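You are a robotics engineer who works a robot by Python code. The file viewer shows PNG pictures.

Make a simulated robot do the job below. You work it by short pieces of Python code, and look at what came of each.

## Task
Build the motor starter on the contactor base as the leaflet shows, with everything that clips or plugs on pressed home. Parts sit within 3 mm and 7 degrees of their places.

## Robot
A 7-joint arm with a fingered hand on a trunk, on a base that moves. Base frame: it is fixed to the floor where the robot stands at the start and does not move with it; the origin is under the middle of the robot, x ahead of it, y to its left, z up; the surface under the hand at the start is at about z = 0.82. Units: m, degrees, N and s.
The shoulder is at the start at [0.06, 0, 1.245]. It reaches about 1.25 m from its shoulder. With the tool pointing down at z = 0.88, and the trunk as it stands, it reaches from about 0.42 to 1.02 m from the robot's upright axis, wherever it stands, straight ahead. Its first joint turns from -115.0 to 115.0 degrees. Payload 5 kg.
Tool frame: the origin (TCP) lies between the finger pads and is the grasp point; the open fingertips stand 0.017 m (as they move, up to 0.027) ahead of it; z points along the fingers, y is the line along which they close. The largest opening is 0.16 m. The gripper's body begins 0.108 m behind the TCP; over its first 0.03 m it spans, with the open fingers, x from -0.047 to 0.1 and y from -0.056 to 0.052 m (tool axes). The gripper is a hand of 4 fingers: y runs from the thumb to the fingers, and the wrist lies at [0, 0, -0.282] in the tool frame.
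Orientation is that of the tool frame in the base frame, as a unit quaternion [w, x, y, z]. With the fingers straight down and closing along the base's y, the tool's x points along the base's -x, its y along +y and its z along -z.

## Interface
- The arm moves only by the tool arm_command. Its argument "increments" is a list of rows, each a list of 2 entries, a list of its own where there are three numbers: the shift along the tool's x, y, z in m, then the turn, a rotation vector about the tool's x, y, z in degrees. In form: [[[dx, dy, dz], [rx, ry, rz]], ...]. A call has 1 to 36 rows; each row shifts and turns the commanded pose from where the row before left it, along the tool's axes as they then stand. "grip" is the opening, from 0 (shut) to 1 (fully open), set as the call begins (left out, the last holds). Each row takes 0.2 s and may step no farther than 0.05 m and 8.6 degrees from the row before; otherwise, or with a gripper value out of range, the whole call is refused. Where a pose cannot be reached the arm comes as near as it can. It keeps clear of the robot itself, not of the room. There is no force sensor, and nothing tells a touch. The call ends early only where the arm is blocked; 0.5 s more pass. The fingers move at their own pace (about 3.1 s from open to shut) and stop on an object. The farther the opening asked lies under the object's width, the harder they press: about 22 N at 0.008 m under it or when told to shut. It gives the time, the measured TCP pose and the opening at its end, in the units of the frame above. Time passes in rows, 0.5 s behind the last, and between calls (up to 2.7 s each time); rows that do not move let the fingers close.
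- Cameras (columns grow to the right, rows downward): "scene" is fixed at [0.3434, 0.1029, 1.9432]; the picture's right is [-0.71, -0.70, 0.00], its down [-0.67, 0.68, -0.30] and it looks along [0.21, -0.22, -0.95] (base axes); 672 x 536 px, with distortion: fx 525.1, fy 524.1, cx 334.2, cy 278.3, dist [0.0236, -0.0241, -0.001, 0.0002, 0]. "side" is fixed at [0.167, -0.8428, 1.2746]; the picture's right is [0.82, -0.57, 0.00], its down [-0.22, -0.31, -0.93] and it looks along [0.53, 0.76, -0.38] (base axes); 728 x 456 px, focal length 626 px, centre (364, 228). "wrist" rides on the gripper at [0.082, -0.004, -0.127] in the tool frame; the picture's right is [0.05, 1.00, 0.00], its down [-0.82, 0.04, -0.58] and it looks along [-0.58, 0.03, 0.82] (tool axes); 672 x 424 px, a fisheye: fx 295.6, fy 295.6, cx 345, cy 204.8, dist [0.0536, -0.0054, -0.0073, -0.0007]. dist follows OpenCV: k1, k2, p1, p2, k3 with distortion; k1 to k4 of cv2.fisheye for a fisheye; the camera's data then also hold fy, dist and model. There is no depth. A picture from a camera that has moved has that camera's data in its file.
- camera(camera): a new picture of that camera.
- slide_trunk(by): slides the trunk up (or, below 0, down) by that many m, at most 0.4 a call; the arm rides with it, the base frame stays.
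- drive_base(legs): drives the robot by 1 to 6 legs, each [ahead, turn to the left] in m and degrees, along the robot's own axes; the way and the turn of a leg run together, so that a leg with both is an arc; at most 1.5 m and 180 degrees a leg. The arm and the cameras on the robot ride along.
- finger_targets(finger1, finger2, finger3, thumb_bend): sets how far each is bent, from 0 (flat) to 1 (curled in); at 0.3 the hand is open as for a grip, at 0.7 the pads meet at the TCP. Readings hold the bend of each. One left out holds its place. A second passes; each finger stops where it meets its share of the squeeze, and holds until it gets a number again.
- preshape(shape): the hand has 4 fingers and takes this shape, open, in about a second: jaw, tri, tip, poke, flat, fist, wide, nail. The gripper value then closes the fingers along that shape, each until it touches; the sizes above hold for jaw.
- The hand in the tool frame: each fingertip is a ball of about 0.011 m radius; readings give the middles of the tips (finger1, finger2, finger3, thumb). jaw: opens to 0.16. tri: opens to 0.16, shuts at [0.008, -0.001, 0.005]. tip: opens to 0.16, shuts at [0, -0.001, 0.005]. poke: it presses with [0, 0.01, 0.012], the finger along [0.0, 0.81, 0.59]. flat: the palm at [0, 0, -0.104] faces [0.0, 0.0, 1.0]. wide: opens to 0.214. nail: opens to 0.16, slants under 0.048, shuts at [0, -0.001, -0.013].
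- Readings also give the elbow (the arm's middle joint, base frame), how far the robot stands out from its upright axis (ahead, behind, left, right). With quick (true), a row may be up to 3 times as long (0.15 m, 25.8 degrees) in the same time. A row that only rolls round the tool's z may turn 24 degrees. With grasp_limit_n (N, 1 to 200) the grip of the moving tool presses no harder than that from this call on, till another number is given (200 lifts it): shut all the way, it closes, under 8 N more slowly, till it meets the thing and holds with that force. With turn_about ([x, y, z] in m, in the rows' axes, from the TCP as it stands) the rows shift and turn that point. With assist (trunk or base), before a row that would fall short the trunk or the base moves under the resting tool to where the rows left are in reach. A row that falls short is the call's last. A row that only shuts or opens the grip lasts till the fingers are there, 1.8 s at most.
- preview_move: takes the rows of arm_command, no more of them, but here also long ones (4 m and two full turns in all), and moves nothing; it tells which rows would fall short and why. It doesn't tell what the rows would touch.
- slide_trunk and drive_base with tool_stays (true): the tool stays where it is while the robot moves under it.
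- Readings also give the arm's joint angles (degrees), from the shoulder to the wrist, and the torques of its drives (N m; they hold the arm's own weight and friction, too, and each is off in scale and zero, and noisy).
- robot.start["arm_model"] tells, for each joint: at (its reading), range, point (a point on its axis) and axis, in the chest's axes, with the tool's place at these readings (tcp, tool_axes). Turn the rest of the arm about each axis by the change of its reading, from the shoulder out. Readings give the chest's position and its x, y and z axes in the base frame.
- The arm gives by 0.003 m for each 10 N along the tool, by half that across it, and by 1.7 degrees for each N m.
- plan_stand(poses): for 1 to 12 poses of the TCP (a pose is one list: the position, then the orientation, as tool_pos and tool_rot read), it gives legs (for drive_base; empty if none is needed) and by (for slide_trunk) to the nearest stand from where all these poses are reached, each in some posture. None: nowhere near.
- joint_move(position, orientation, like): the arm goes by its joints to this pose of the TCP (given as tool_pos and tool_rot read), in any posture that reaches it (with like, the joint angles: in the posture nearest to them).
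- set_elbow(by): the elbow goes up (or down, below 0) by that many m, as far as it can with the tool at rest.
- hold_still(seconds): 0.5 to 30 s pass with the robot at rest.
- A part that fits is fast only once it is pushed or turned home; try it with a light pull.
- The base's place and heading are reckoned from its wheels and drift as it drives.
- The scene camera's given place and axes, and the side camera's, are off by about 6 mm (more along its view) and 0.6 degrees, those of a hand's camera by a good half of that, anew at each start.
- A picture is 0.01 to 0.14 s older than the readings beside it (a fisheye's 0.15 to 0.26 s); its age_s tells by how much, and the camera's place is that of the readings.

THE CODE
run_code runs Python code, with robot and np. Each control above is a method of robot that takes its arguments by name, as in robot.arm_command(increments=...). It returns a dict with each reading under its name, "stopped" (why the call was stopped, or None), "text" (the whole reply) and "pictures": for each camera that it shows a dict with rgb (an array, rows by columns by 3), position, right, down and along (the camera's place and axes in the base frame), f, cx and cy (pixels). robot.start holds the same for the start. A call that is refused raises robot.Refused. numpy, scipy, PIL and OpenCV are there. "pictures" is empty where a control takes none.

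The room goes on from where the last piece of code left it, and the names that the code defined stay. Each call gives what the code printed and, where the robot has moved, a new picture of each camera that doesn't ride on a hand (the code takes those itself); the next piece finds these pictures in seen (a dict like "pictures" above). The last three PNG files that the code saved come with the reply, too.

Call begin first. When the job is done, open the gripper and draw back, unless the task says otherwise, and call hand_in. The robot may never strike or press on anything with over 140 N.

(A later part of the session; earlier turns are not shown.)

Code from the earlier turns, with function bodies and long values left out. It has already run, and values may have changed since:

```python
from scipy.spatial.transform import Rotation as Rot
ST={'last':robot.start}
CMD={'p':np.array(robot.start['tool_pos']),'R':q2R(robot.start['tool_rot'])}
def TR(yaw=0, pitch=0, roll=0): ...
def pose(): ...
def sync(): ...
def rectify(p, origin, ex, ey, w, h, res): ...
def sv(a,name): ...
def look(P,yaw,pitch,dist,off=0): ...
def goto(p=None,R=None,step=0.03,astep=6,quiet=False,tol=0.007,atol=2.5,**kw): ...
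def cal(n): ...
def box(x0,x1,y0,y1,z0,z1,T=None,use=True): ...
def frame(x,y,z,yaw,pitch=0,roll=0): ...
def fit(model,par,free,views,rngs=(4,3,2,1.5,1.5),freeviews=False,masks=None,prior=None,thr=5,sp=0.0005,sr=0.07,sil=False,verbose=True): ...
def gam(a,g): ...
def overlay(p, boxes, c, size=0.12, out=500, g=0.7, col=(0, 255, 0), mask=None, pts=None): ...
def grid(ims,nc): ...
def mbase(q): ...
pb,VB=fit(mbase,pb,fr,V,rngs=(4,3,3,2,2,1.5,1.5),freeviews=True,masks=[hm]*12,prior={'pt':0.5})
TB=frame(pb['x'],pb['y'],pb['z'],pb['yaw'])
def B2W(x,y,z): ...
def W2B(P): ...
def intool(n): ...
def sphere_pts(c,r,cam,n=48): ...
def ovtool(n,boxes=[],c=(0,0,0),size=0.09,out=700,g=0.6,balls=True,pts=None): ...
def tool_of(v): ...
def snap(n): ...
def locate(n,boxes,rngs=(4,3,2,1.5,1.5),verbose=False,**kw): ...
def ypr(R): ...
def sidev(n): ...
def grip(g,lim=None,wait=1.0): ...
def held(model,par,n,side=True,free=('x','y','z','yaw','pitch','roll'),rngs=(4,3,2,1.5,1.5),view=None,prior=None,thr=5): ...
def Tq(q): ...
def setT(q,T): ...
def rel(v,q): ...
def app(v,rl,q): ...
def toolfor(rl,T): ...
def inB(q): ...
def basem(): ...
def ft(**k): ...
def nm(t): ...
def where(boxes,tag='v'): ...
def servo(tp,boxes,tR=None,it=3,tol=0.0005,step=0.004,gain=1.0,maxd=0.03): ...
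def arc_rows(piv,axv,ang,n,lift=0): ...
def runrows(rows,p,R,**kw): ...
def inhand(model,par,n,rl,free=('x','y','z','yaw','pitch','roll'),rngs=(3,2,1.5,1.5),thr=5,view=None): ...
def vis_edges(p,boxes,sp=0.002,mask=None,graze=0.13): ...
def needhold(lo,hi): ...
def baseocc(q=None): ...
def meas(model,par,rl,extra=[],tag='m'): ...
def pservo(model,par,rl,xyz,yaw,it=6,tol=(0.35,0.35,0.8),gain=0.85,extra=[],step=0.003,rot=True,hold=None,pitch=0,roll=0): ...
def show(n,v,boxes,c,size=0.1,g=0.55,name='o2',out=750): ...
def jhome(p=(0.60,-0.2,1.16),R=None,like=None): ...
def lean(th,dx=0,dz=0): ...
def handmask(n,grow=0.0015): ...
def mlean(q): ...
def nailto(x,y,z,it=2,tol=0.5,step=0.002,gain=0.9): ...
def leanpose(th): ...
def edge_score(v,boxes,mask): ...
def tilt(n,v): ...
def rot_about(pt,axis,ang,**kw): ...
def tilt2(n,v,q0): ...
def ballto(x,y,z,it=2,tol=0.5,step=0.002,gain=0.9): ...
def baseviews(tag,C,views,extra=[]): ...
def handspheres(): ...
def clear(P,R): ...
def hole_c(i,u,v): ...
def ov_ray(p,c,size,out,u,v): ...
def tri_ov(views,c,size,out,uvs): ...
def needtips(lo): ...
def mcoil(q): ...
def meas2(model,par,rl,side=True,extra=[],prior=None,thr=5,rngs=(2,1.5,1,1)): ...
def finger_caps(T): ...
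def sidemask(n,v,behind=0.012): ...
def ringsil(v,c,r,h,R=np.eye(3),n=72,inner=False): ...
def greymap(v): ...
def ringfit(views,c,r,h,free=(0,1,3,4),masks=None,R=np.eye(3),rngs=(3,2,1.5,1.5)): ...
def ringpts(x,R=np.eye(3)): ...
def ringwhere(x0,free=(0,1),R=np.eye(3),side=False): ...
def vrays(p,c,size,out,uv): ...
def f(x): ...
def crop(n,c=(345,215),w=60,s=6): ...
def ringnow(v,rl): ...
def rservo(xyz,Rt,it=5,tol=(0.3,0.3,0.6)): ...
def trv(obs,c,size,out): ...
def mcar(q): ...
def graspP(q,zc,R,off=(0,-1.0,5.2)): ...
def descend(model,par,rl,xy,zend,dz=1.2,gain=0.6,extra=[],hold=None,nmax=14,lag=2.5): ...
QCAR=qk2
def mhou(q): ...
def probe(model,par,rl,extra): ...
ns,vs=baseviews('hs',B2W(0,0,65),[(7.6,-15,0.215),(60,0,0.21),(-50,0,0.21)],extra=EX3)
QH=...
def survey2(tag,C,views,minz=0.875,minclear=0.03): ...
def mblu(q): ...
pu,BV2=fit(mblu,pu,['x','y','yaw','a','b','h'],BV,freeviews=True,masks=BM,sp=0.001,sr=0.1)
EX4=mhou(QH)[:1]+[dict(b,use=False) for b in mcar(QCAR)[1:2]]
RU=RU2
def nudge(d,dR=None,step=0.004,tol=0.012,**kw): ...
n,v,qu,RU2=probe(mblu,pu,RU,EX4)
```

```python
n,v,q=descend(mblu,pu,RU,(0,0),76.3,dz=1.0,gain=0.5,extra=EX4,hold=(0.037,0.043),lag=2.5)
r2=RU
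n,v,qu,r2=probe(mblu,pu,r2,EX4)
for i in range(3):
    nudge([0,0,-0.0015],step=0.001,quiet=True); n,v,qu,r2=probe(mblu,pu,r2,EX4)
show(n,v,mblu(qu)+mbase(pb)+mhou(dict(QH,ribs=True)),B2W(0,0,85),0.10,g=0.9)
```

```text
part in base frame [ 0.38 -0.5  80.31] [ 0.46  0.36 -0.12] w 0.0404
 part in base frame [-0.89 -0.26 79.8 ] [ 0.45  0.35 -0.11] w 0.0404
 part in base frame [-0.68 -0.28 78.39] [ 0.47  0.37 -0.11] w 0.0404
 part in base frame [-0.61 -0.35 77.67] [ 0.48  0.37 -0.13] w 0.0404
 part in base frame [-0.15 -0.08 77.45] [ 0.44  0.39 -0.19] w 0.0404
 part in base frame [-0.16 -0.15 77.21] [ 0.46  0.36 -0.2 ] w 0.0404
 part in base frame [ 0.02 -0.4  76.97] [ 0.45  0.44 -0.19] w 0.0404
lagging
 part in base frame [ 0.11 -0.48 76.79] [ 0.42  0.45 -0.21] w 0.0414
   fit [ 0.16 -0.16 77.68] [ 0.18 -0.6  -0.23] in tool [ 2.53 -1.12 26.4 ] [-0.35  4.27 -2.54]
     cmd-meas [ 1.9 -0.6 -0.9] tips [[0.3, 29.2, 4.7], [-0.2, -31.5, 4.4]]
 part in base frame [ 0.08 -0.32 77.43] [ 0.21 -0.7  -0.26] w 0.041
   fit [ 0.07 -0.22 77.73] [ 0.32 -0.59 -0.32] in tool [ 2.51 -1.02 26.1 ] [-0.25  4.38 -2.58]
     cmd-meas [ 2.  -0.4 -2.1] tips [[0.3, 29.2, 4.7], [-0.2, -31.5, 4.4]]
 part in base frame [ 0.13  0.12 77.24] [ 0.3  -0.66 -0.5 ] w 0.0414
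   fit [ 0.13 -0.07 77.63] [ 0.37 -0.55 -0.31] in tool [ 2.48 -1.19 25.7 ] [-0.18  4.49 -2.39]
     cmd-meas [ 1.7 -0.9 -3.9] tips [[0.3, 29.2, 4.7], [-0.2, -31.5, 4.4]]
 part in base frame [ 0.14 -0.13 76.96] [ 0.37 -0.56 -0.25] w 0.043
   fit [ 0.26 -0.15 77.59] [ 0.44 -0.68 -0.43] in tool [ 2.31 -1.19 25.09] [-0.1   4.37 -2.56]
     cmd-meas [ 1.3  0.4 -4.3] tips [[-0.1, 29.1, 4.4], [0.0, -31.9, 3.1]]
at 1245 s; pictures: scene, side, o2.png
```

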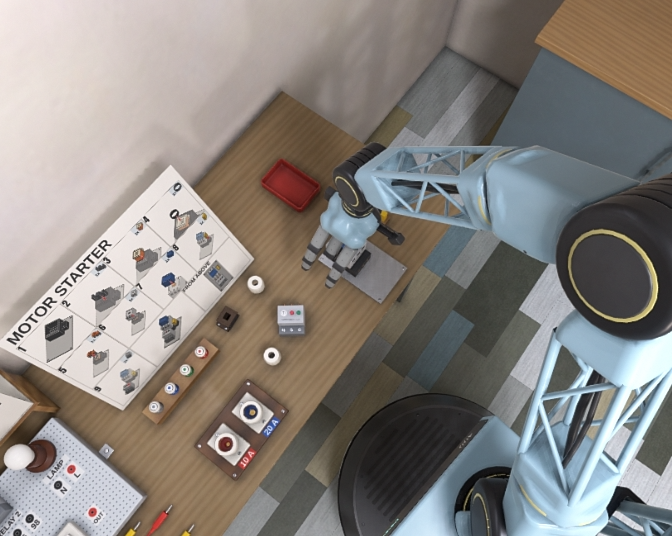

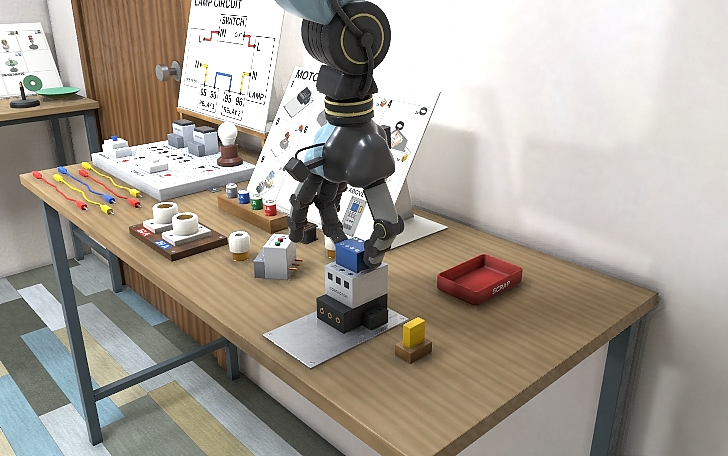

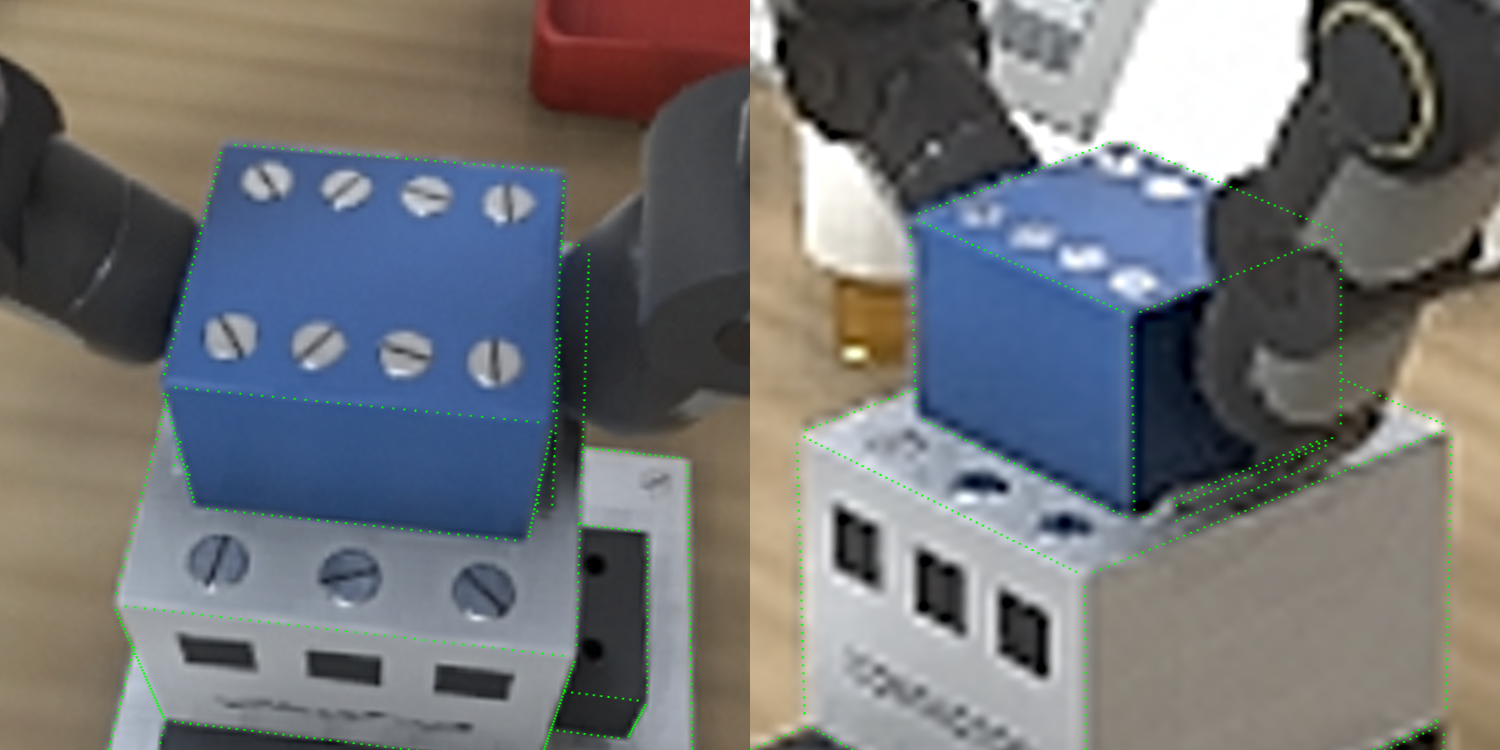

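```python
nudge([-0.001,0,0.005],step=0.001,quiet=True); n,v,qu,r2=probe(mblu,pu,r2,EX4)
for i in range(3):
    nudge([0,0,0.0014],step=0.001,quiet=True); n,v,qu,r2=probe(mblu,pu,r2,EX4)
    if inB(qu)[0][2]>78.3: break
```

```text
part in base frame [ 0.19  0.53 78.51] [ 0.42 -0.63 -0.33] w 0.0417
   fit [ 0.06 -0.19 77.69] [ 0.33 -0.62 -0.55] in tool [ 2.52 -1.94 25.86] [-0.2   4.38 -2.79]
     cmd-meas [ 1.4 -0.8 -0.4] tips [[-0.6, 28.5, 5.0], [-1.0, -33.3, 3.7]]
 part in base frame [-0.02 -0.07 77.8 ] [ 0.36 -0.63 -0.44] w 0.0412
   fit [ 0.05 -0.22 77.71] [ 0.31 -0.64 -0.59] in tool [ 2.46 -2.08 25.95] [-0.25  4.37 -2.93]
     cmd-meas [ 1.5 -0.7  0.7] tips [[-0.6, 28.5, 5.0], [-1.0, -33.3, 3.7]]
 part in base frame [ 0.04 -0.22 78.2 ] [ 0.33 -0.59 -0.5 ] w 0.0412
   fit [ 0.   -0.21 77.71] [ 0.21 -0.64 -0.53] in tool [ 2.54 -2.1  26.44] [-0.37  4.31 -2.97]
     cmd-meas [ 1.4 -1.4  1.8] tips [[-0.6, 28.5, 5.0], [-1.0, -33.3, 3.7]]
 part in base frame [ 0.04 -0.21 77.98] [ 0.19 -0.63 -0.51] w 0.0412
   fit [-0.05 -0.29 77.68] [ 0.19 -0.59 -0.59] in tool [ 2.66 -2.19 26.72] [-0.36  4.35 -3.05]
     cmd-meas [ 1.3 -1.4  2.9] tips [[-0.6, 28.5, 5.0], [-1.0, -33.3, 3.7]]
at 1250 s; pictures: scene, side
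```

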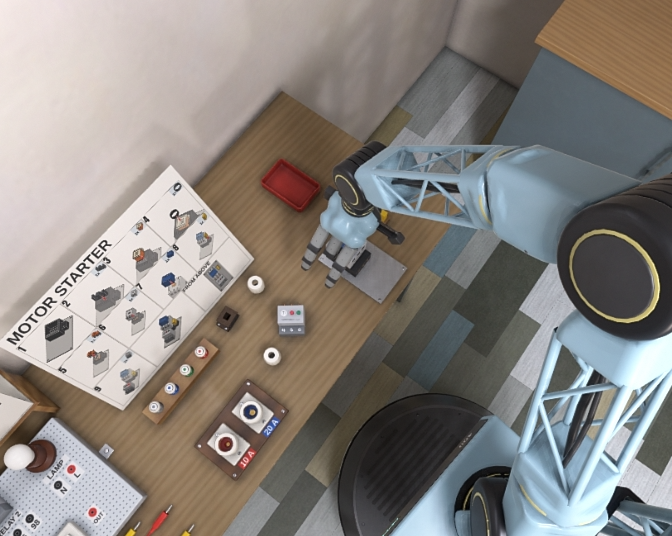

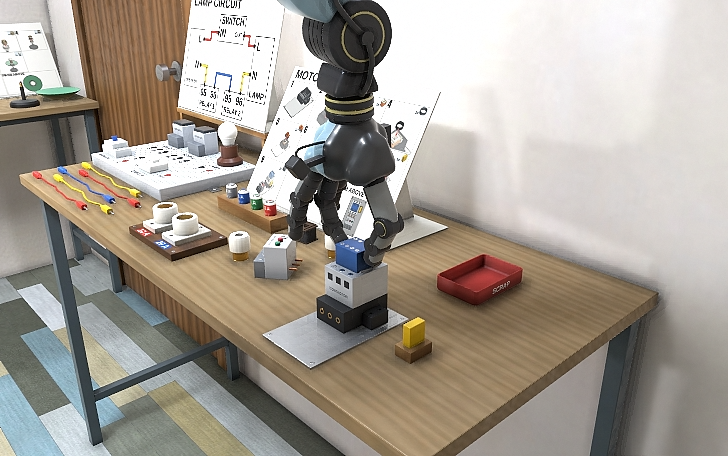

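```python
for i in range(2):
    nudge([0,0,0.0013],step=0.001,quiet=True); n,v,qu,r2=probe(mblu,pu,r2,EX4)
    if inB(qu)[0][2]>78.3: break
```

```text
part in base frame [ 0.18 -0.47 80.78] [ 0.21 -0.7  -0.69] w 0.0412
   fit [ 0.36 -0.37 81.13] [ 0.07 -0.59 -0.31] in tool [ 2.45 -2.07 26.38] [-0.51  4.45 -2.67]
     cmd-meas [ 1.6 -2.   1.5] tips [[-0.6, 28.5, 5.0], [-1.0, -33.3, 3.7]]
at 1252 s; pictures: scene, side
```

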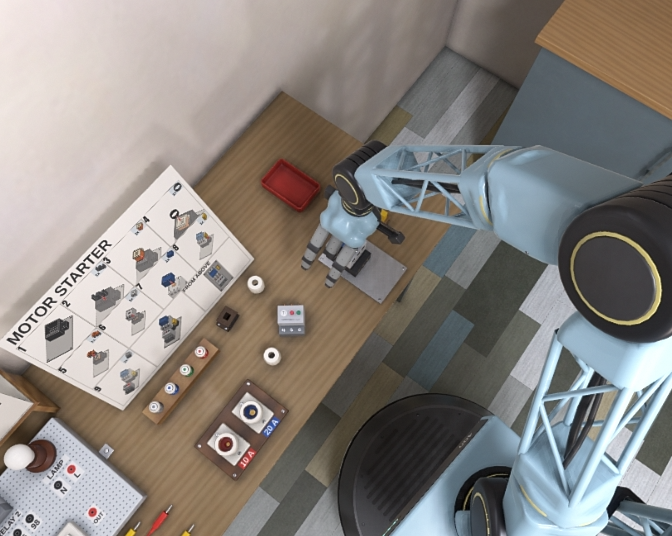

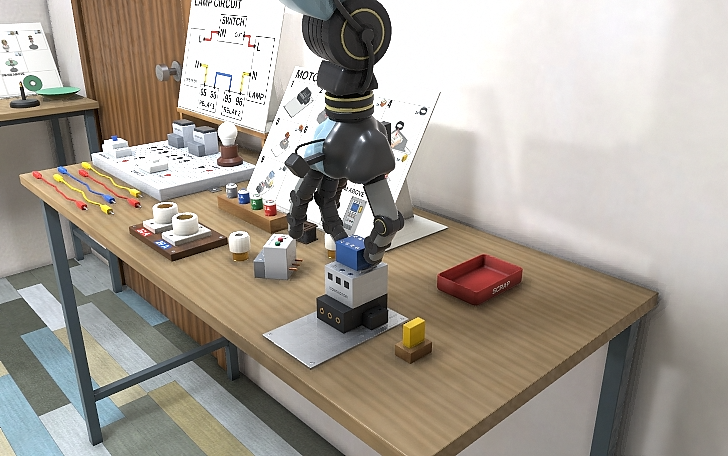

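```python
RU=r2
n,v,q=descend(mblu,pu,RU,(0,0),76.5,dz=1.0,gain=0.4,extra=EX4,hold=(0.037,0.044),lag=4)
n,v,qu,r2=probe(mblu,pu,r2,EX4)
while (CMD['p']-pose()[0])[2]>-0.004:
    nudge([0,0,-0.0015],step=0.001,quiet=True); n,v,qu,r2=probe(mblu,pu,r2,EX4)
    if r2[1][2]<0.0225: break
```

```text
part in base frame [ 0.2  -0.31 80.88] [ 0.03 -0.56 -0.3 ] w 0.0412
 part in base frame [ 0.35 -0.39 80.63] [ 0.04 -0.54 -0.29] w 0.0412
 part in base frame [-0.96 -0.23 79.68] [ 0.04 -0.52 -0.28] w 0.0412
 part in base frame [ 0.36  0.12 78.54] [ 0.06 -0.58 -0.25] w 0.0412
 part in base frame [-1.09  0.25 77.53] [ 0.09 -0.58 -0.29] w 0.0412
 part in base frame [-0.38 -0.37 77.1 ] [ 0.06 -0.52 -0.29] w 0.0411
 part in base frame [ 0.01 -0.11 77.02] [ 0.05 -0.54 -0.3 ] w 0.0412
 part in base frame [ 0.13 -0.02 76.86] [ 0.08 -0.59 -0.34] w 0.0412
 part in base frame [ 0.13 -0.01 76.87] [ 0.08 -0.59 -0.34] w 0.0412
   fit [-0.07  0.02 77.58] [ 0.58 -0.52 -0.58] in tool [ 2.58 -2.01 25.66] [-0.01  4.54 -2.87]
     cmd-meas [ 2.4 -0.6 -0.5] tips [[-0.6, 28.5, 5.0], [-1.0, -33.3, 3.7]]
 part in base frame [ 0.03 -0.06 77.26] [ 0.58 -0.53 -0.6 ] w 0.0416
   fit [-0.    0.04 77.56] [ 0.42 -0.52 -0.51] in tool [ 2.58 -1.91 25.36] [-0.18  4.55 -2.8 ]
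     cmd-meas [ 2.3 -0.5 -1.7] tips [[-0.6, 28.5, 5.0], [-1.0, -33.3, 3.7]]
 part in base frame [ 0.02  0.22 77.31] [ 0.43 -0.46 -0.62] w 0.0417
   fit [ 0.15  0.11 77.56] [ 0.54 -0.61 -0.64] in tool [ 2.44 -2.01 25.12] [-0.07  4.4  -2.81]
     cmd-meas [ 2.5 -0.7 -3. ] tips [[-0.9, 29.6, 5.5], [-1.0, -33.3, 3.7]]
 part in base frame [ 0.15 -0.3  77.31] [ 0.56 -0.65 -0.58] w 0.042
   fit [ 0.2   0.09 77.46] [ 0.67 -0.69 -0.53] in tool [ 2.36 -1.61 24.99] [ 0.05  4.36 -2.74]
     cmd-meas [ 1.  -0.2 -4.4] tips [[-0.9, 29.6, 5.5], [-1.0, -33.3, 3.7]]
at 1263 s; pictures: scene, side
```

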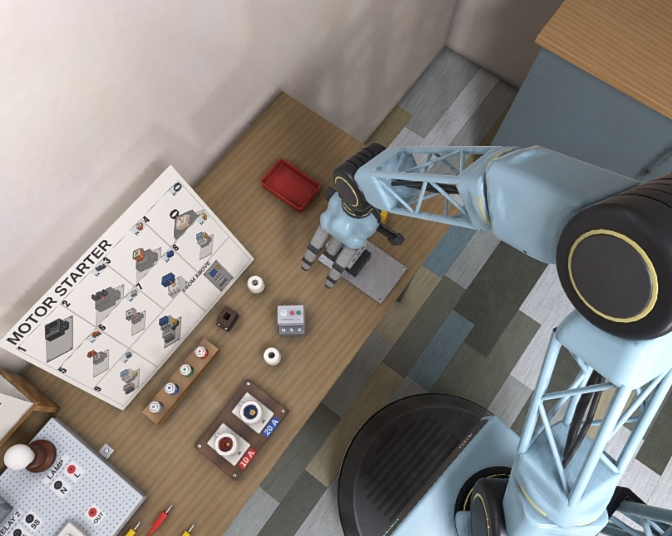

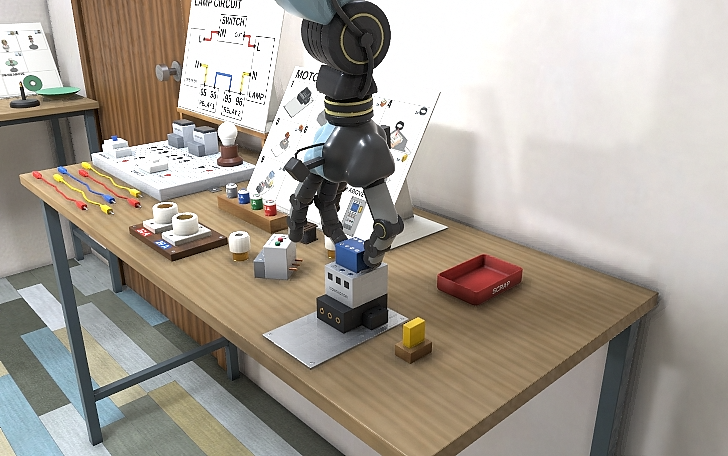

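```python
nudge([-0.0005,0,0.0035],step=0.001,quiet=True)
grip(0.36,wait=2); nudge([0,0,0.04],step=0.006,quiet=True)
QU=qu
def both(n,v):
    occ=[dict(b,use=False) for b in mbase(pb)]; m=[handmask(n),sidemask(n,v)]
    a,_=fit(lambda q:mblu(q)+occ+[dict(b,use=False) for b in mhou(QH)[:1]],QU,['x','y','z','yaw','pitch','roll'],[v,sidev(n)],rngs=(2,1.5,1,1),masks=m,prior=dict(pitch=3,roll=3,yaw=3),verbose=False)
    b,_=fit(lambda q:mhou(q)[:1]+occ+[dict(b,use=False) for b in mblu(QU)],QH,['x','y','z','yaw','pitch','roll'],[v,sidev(n)],rngs=(2,1.5,1,1),masks=m,prior=dict(pitch=3,roll=3,yaw=3),verbose=False)
    print('  blue',*inB(a),' housing',*inB(b),'tool',W2B(tool_of(v)[0]).round(1),'cmd-meas',((CMD['p']-pose()[0])*1000).round(1)); return a,b
EX5=[dict(b,use=False) for b in mhou(QH)[:1]+mblu(QU)]
goto(B2W(0,1,145),TR(7.57,0,2),step=0.005,quiet=True); grip(0,wait=7)
n,v,P,R=where(mbase(pb)+EX5); both(n,v); print(ST['last']['fingertips'])
show(n,v,mblu(QU)+mbase(pb)+mhou(QH),B2W(0,0,110),0.12,g=0.9)
```

```text
grip 0.36 w 0.0572 tips [[0.0008, 0.0386, 0.0061], [-0.0002, -0.0416, 0.0053]]
grip 0 w 0.0 tips [[0.0002, 0.0062, 0.0058], [0.0002, -0.0112, 0.003]]
  blue [-0.03  0.23 77.51] [-0.14  0.25 -0.71]  housing [ 0.24 -0.21 32.52] [-0.18 -0.17 -0.83] tool [ -1.6   1.4 144.4] cmd-meas [ 1.9 -0.6  0.6]
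[[0.0298, 0.0951, 0.004], [0.0002, 0.0062, 0.0058], [-0.0299, 0.0946, 0.0046], [0.0002, -0.0112, 0.003]]
at 1280 s; pictures: scene, side, o2.png
```

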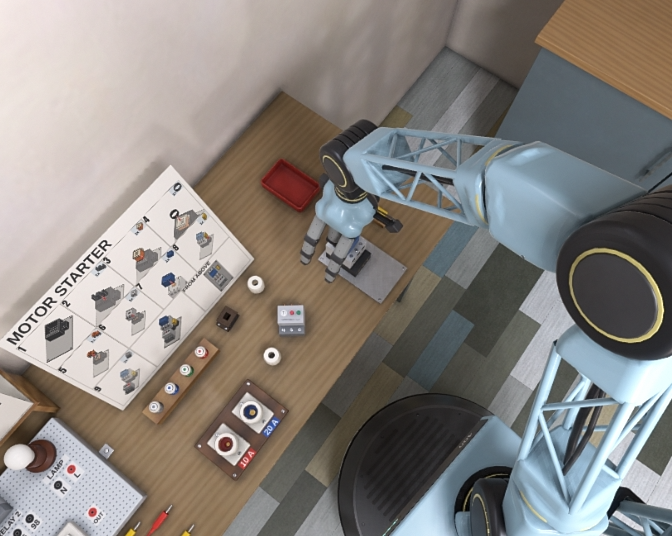

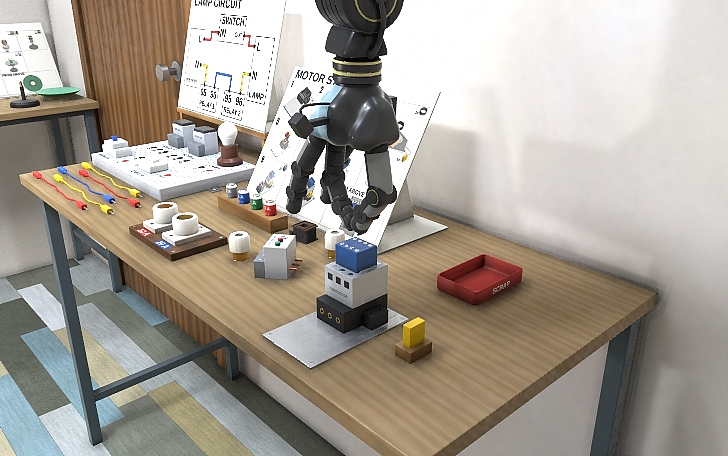

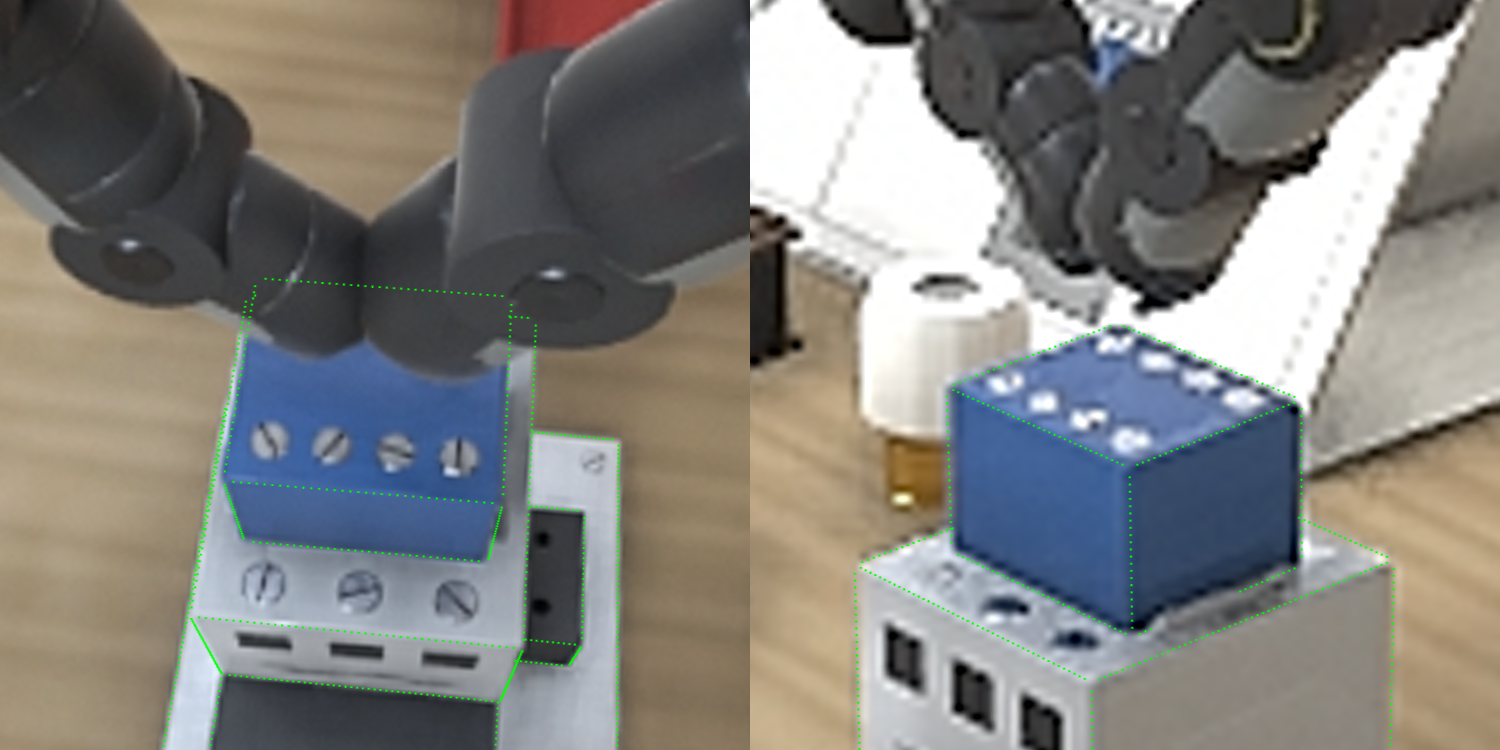

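```python
nudge(TB[0]@np.array([0.001,0,-0.016]),step=0.003,quiet=True)
for i in range(8):
    n,v,P,R=where(mbase(pb)+EX5); both(n,v); print('     ',(np.array(ST['last']['fingertips'])[[1,3]]*1000).round(1).tolist(),ST['last']['joint torques'])
    if (CMD['p']-pose()[0])[2]<-0.0085: break
    nudge([0,0,-0.003],step=0.001,quiet=True,tol=0.016)
show(n,v,mblu(QU)+mbase(pb)+mhou(QH),B2W(0,0,100),0.12,g=0.9)
```

```text
blue [ 0.05  0.1  77.68] [ 0.38  0.68 -0.81]  housing [ 0.15 -0.34 32.61] [-0.02 -0.05 -0.69] tool [  1.1   2.  128.1] cmd-meas [-0.3  0.2  0.5]
      [[0.2, 6.2, 5.8], [0.2, -11.2, 3.0]] [0.9, -40.84, 7.53, -9.83, 0.2, 0.23, 0.01]
  blue [-0.05 -0.3  77.42] [-0.44  0.81 -0.52]  housing [ 0.1  -0.25 32.57] [ 0.1   0.04 -0.7 ] tool [ -0.1   2.1 125.6] cmd-meas [ 1.4 -0.6  0.5]
      [[0.2, 6.2, 5.8], [0.2, -11.2, 3.0]] [1.01, -39.24, 7.48, -9.0, 0.31, 0.45, 0.03]
  blue [-0.07 -0.1  77.48] [-0.09  0.9  -0.32]  housing [ 0.13 -0.21 32.58] [-0.03 -0.   -0.69] tool [ -0.    1.8 125.1] cmd-meas [ 1.2 -0.1 -2.1]
      [[0.2, 6.2, 5.8], [0.1, -9.9, 2.3]] [0.85, -35.18, 6.65, -7.56, 0.28, 0.05, 0.04]
  blue [-0.   -0.04 77.45] [-0.04  0.85 -0.15]  housing [ 0.12 -0.15 32.59] [ 0.04  0.03 -0.61] tool [  0.1   1.5 124.6] cmd-meas [ 0.9 -1.1 -3.1]
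      [[0.2, 6.2, 5.8], [0.1, -9.9, 2.3]] [0.0, -30.16, 6.81, -6.45, 0.38, -0.58, -0.01]
  blue [-0.09 -0.12 77.51] [-0.02  0.8  -0.14]  housing [ 0.08 -0.22 32.65] [ 0.1  -0.02 -0.62] tool [ -0.    1.5 124.5] cmd-meas [ 1.  -1.2 -6. ]
      [[0.2, 6.2, 5.8], [0.1, -9.9, 2.3]] [-0.42, -26.35, 7.15, -3.81, 0.63, -0.33, -0.01]
  blue [-0.07 -0.15 77.48] [-0.07  0.83 -0.21]  housing [ 0.08 -0.21 32.65] [ 0.08 -0.01 -0.6 ] tool [  0.1   1.5 124.1] cmd-meas [ 0.9 -1.2 -8.8]
      [[0.2, 6.2, 5.8], [0.1, -9.9, 2.3]] [-0.79, -21.35, 6.61, -1.88, 0.63, -0.54, -0.02]
at 1289 s; pictures: scene, side, o2.png
```

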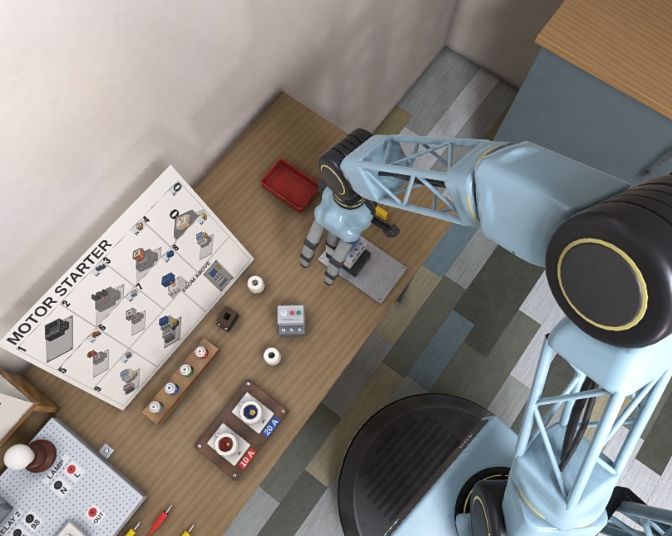

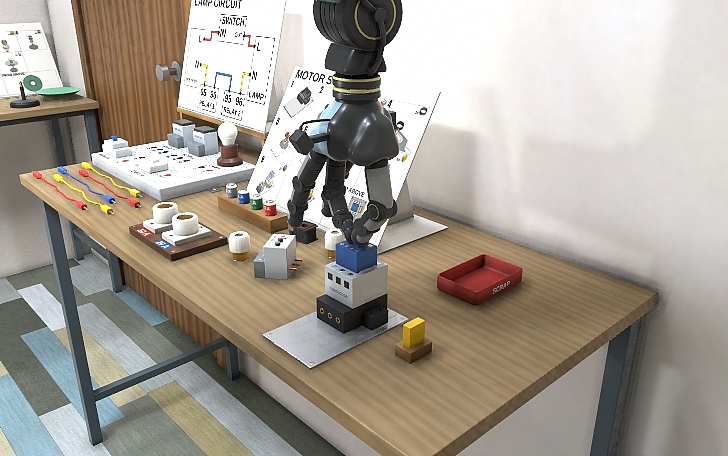

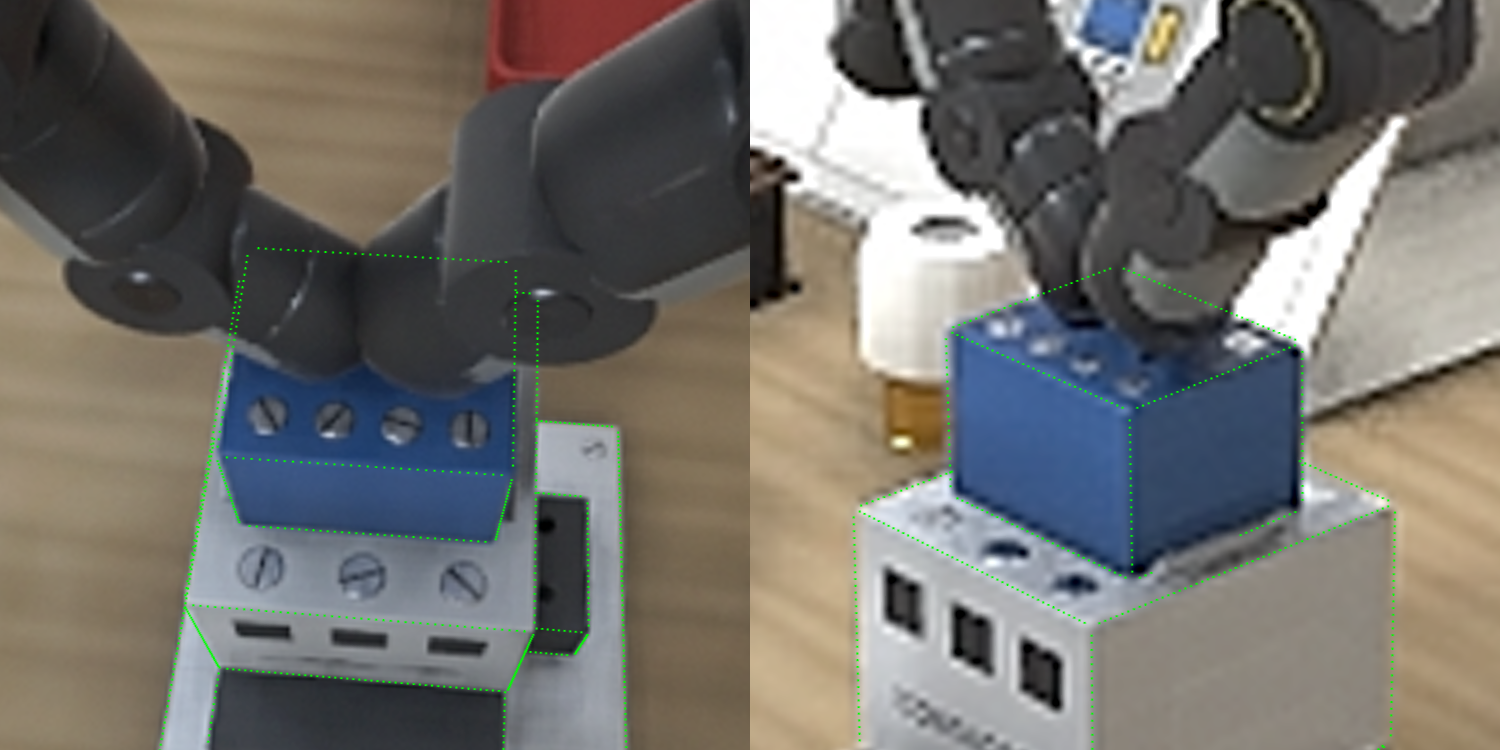

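```python
nudge([0,0,0.012],step=0.002,quiet=True,tol=0.016); nudge([0,0,0.04],step=0.008,quiet=True)
r=robot.preshape(shape='jaw'); ST['last']=r; grip(0.8,wait=0.5)
goto([0.58,-0.33,1.01],TR(0,0),quiet=True)
C=np.array([0.607,-0.32,0.845])
def stackclear(P,R):
    d=9
    for c,r in handspheres():
        X=W2B(P+R@c); e=np.maximum(np.maximum(np.array([-49,-30,0])-X,X-np.array([33,30,108])),0); d=min(d,np.linalg.norm(e)*1e-3-r)
    return round(d,3)
def survey3(tag,C,views,minz=0.885,minclear=0.015):
    out=[]
    for i,(y,pt,d) in enumerate(views):
        P,R=look(C,y,pt,d)
        while min((P+R@c)[2]-r for c,r in handspheres())<minz or stackclear(P,R)<minclear: d+=0.005; P,R=look(C,y,pt,d)
        cl=clear(P,R)
        path=min(stackclear(CMD['p']*(1-a)+P*a,Rot.from_rotvec(a*Rot.from_matrix(R@CMD['R'].T).as_rotvec()).as_matrix()@CMD['R']) for a in np.linspace(0,1,15))
        print(y,pt,round(d,3),P,cl,stackclear(P,R),path)
        if min(cl)<0.03: print('  skipped'); continue
        if path<0.012:
            goto(np.r_[CMD['p'][:2],0.99],quiet=True); goto(np.r_[P[:2],0.99],R,astep=8,quiet=True)
        goto(P,R,astep=8,quiet=True); k=nm(tag); snap(k); out.append(k)
    return out
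YN=survey3('y',C,[(10,5,0.2),(50,5,0.19),(75,15,0.19),(40,-20,0.2),(-30,5,0.2),(-75,0,0.2)])
YV=[cal(k) for k in YN]
sv(grid([overlay(v,[],C,0.09,500) for v in YV],3),'o2'); print(ST['last']['joint angles'])
```

```text
grip 0.8 w 0.1284 tips [[0.0003, 0.0753, 0.0074], [0.0005, -0.076, 0.0043]]
10 5 0.27 [ 0.5272 -0.3382  0.9315] (np.float64(0.285), np.float64(0.416)) 0.015 0.012
50 5 0.245 [ 0.5674 -0.3723  0.9125] (np.float64(0.315), np.float64(0.379)) 0.058 0.015
75 15 0.27 [ 0.5862 -0.4133  0.916 ] (np.float64(0.369), np.float64(0.348)) 0.12 0.058
40 -20 0.23 [ 0.5882 -0.3395  0.9194] (np.float64(0.259), np.float64(0.272)) 0.017 0.017
-30 5 0.32 [ 0.5055 -0.2678  0.9697] (np.float64(0.26), np.float64(0.411)) 0.017 -0.015
-75 0 0.31 [ 0.5768 -0.2277  0.971 ] (np.float64(0.186), np.float64(0.324)) 0.016 0.013
[54.7, 25.5, 37.7, 116.6, -22.1, 44.9, -18.5]
at 1312 s; pictures: scene, side, o2.png
```

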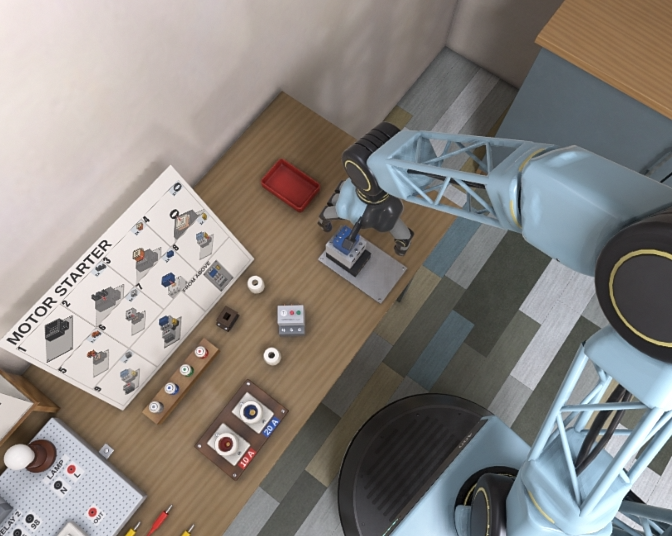

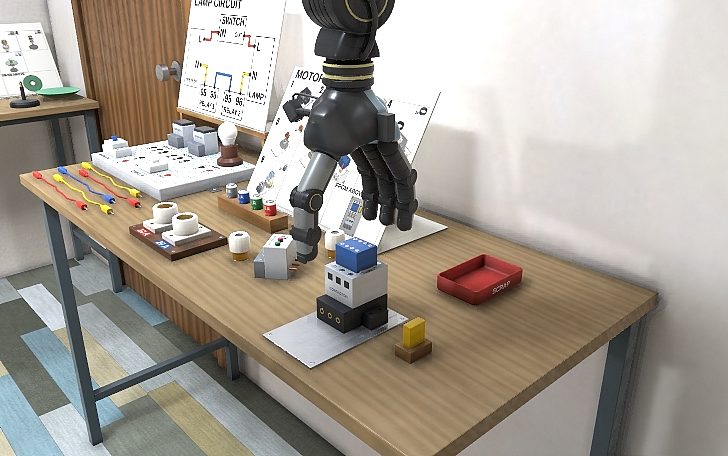

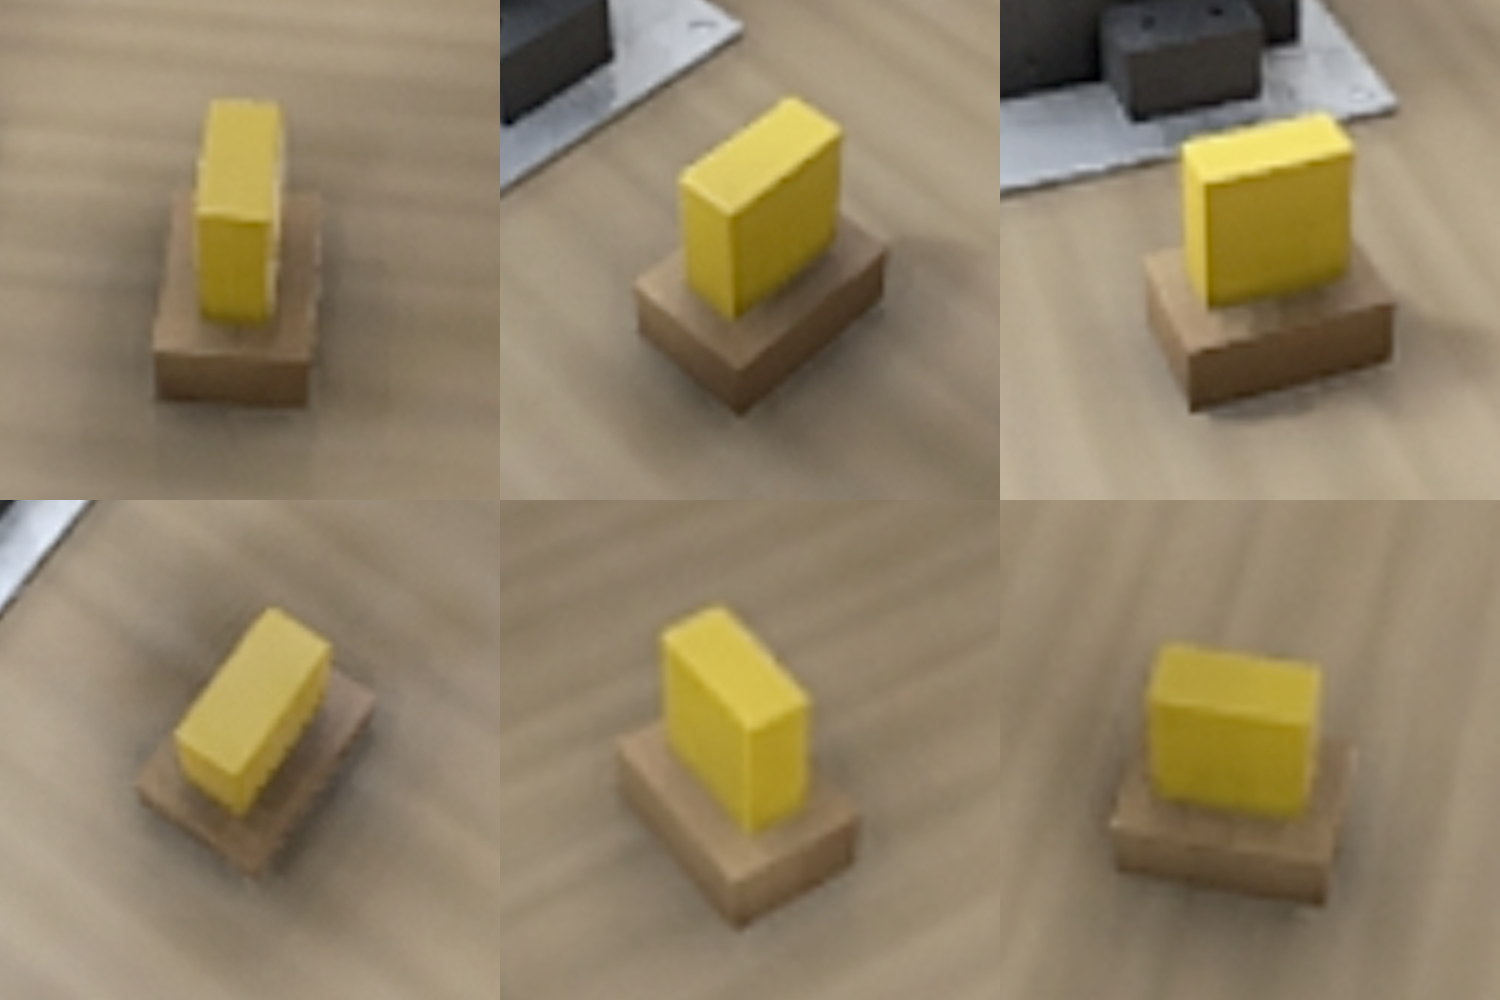

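```python
for nme,o in dict(nl=[(0,(196,212)),(1,(180,178)),(2,(183,147))],nr=[(0,(272,216)),(1,(232,212)),(2,(205,183))],fr=[(0,(280,103)),(1,(342,132)),(2,(355,150))],bot=[(0,(268,325)),(1,(236,320)),(2,(209,308))],hnr=[(0,(310,357)),(1,(240,372)),(2,(190,352))],hfr=[(0,(323,200)),(1,(388,247)),(2,(395,300))],hnl=[(0,(153,350)),(1,(135,288)),(2,(145,258))]).items():
    print(nme,(trv([(YV[i],uv) for i,uv in o],C,0.09,500)*1e3).round(1))
def mplug(q):
    T=q.get('T') or Tq(q); return [box(-q['a'],q['a'],-q['b'],q['b'],0,q['h'],T)]
def mplugh(q):
    T=frame(q['x']+q['ox'],q['y']+q['oy'],820.7,q['hyaw']); return mplug(q)+[box(-q['ha'],q['ha'],-q['hb'],q['hb'],0,q['z']-820.7,T)]
py=dict(x=607,y=-319,z=836,yaw=7.5,pitch=0,roll=0,a=14.5,b=6.3,h=30,ha=20,hb=14,ox=0,oy=0,hyaw=7.5)
YM=[handmask(k) for k in YN]
py,YV2=fit(mplugh,py,['x','y','z','yaw','a','b','h','ha','hb','ox','oy','hyaw'],YV,freeviews=True,masks=YM,sp=0.001,sr=0.1)
YC=np.array([py['x'],py['y'],845])*1e-3
sv(grid([overlay(v,mplugh(py),YC,0.07,500,g=0.7) for v in YV2],3),'o2'); print(inB(py))
```

```text
nl [ 596.9 -313.2  864.6]
nr [ 598.3 -325.7  865.7]
fr [ 625.3 -321.6  865.1]
bot [ 598.5 -325.4  836.6]
hnr [ 593.3 -334.2  835.3]
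hfr [ 632.1 -329.   835.3]
hnl [ 589.7 -306.2  834.1]
n 829 med|r| 0.2 x=609.26(0.46) y=-318.04(0.45) z=836.33(0.18) yaw=7.48(0.28) a=13.65(0.07) b=6.22(0.05) h=29.94(0.17) ha=19.95(0.09) hb=13.93(0.08) ox=-0.02(0.11) oy=-0.01(0.09) hyaw=7.35(0.24)
(array([ -10.83, -119.75,   11.84]), array([-0.08,  0.  ,  0.  ]))
at 1312 s; pictures: o2.png
```

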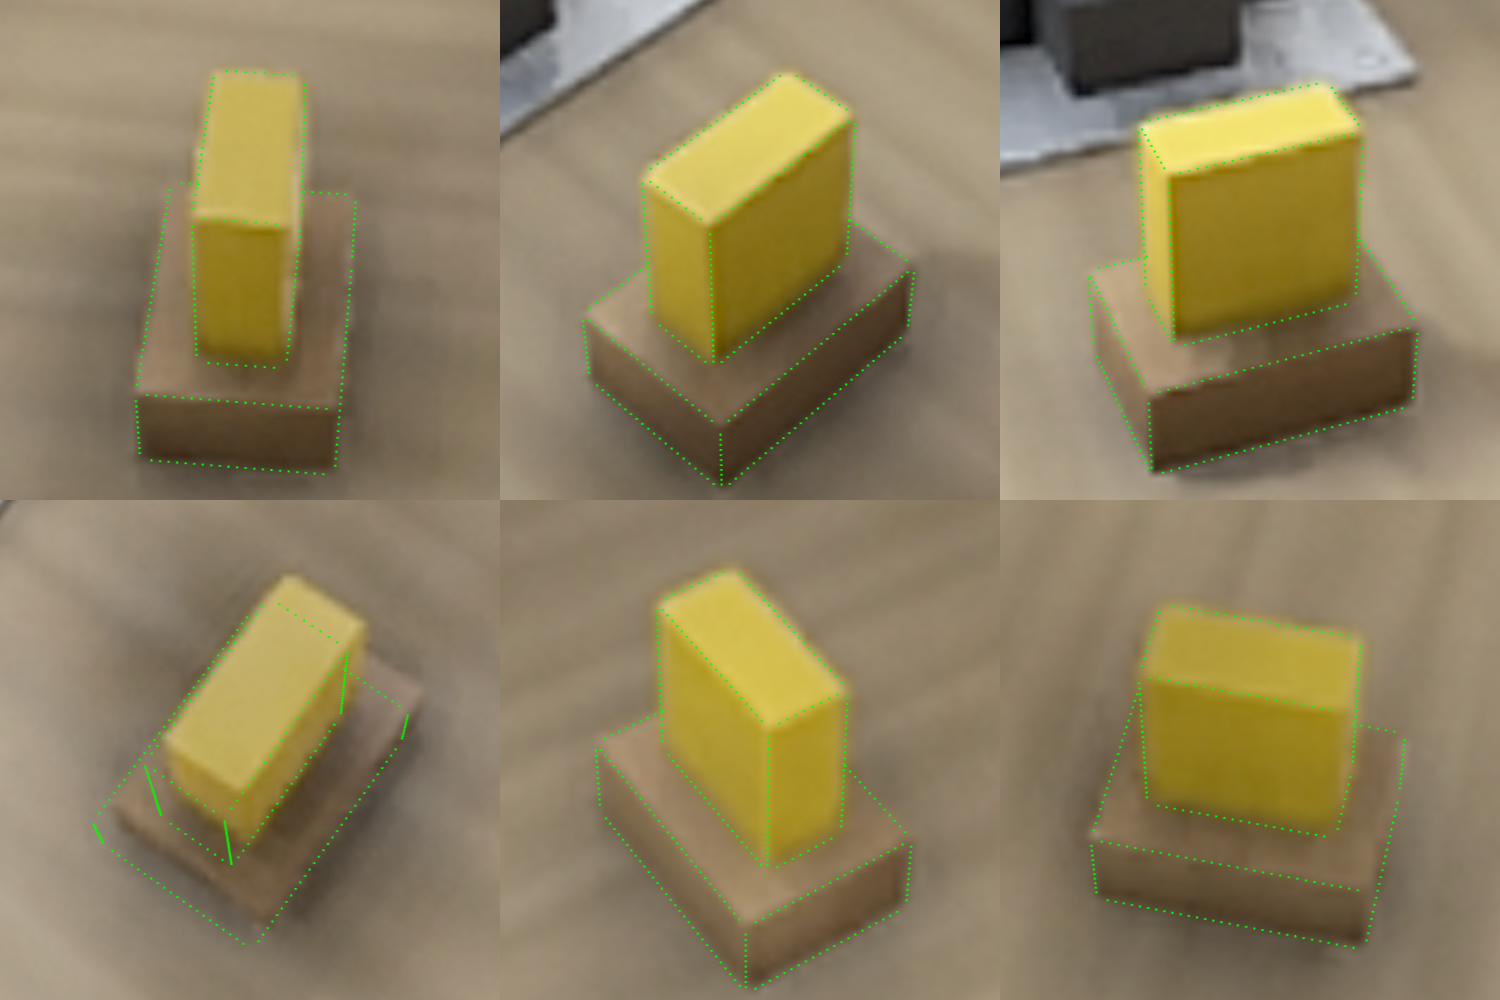

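```python
py.update(x=611,y=-317.7)
py,YV2=fit(mplugh,py,['x','y','z','yaw','a','b','h','ha','hb','ox','oy','hyaw'],YV,freeviews=True,masks=YM,sp=0.001,sr=0.1); print(inB(py))
for a,b in zip(YV,YV2): print(((b['position']-a['position'])*1000).round(1),end=' ')
YC=np.array([py['x'],py['y'],845])*1e-3
sv(grid([overlay(v,mplugh(py),YC,0.07,400,g=0.7) for v in YV2],3),'o2')
ims=[]
for k,v in zip(ns[:2],vs[:2]):
    im=rectify(v,B2W(0,-38,19.9),-TB[0][:,1],-TB[0][:,0],0.04001,0.04001,0.0001); G=im.mean(2); ims.append(gam(im,0.5))
    for sx in (8,-8):
        cy=int(200-sx*10); W=G[cy-35:cy+35,165:235]; bg=np.median(W); w=np.clip(bg-W-0.35*(bg-W.min()),0,None); yy,xx=np.mgrid[cy-35:cy+35,165:235]
        print(k,'hole',round((200-(w*yy).sum()/w.sum())/10,2),round(-38+(200-(w*xx).sum()/w.sum())/10,2),'dia',round(2*np.sqrt(((bg-W)>0.5*(bg-W.min())).sum()/np.pi)/10,2))
sv(grid(ims,2),'o3')
```

```text
n 861 med|r| 0.2 x=610.14(0.46) y=-317.86(0.45) z=836.32(0.18) yaw=7.49(0.28) a=13.66(0.06) b=6.21(0.05) h=29.88(0.17) ha=19.99(0.08) hb=14.00(0.08) ox=-0.10(0.11) oy=-0.09(0.09) hyaw=7.32(0.24)
(array([  -9.94, -119.69,   11.83]), array([-0.08,  0.  ,  0.  ]))
[ 0.9 -0.1 -0.1] [-0.8  0.3 -0.1] [-0.4  0.1  0.2] [-0.8 -0.6  0. ] [0.5 0.2 0.6] [ 0.8 -0.1 -0. ] hs_286 hole 8.02 -38.22 dia 3.4
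hs_286 hole -7.7 -38.29 dia 3.07
hs_287 hole 8.1 -38.47 dia 3.56
hs_287 hole -7.88 -38.37 dia 3.5
at 1312 s; pictures: o2.png, o3.png
```

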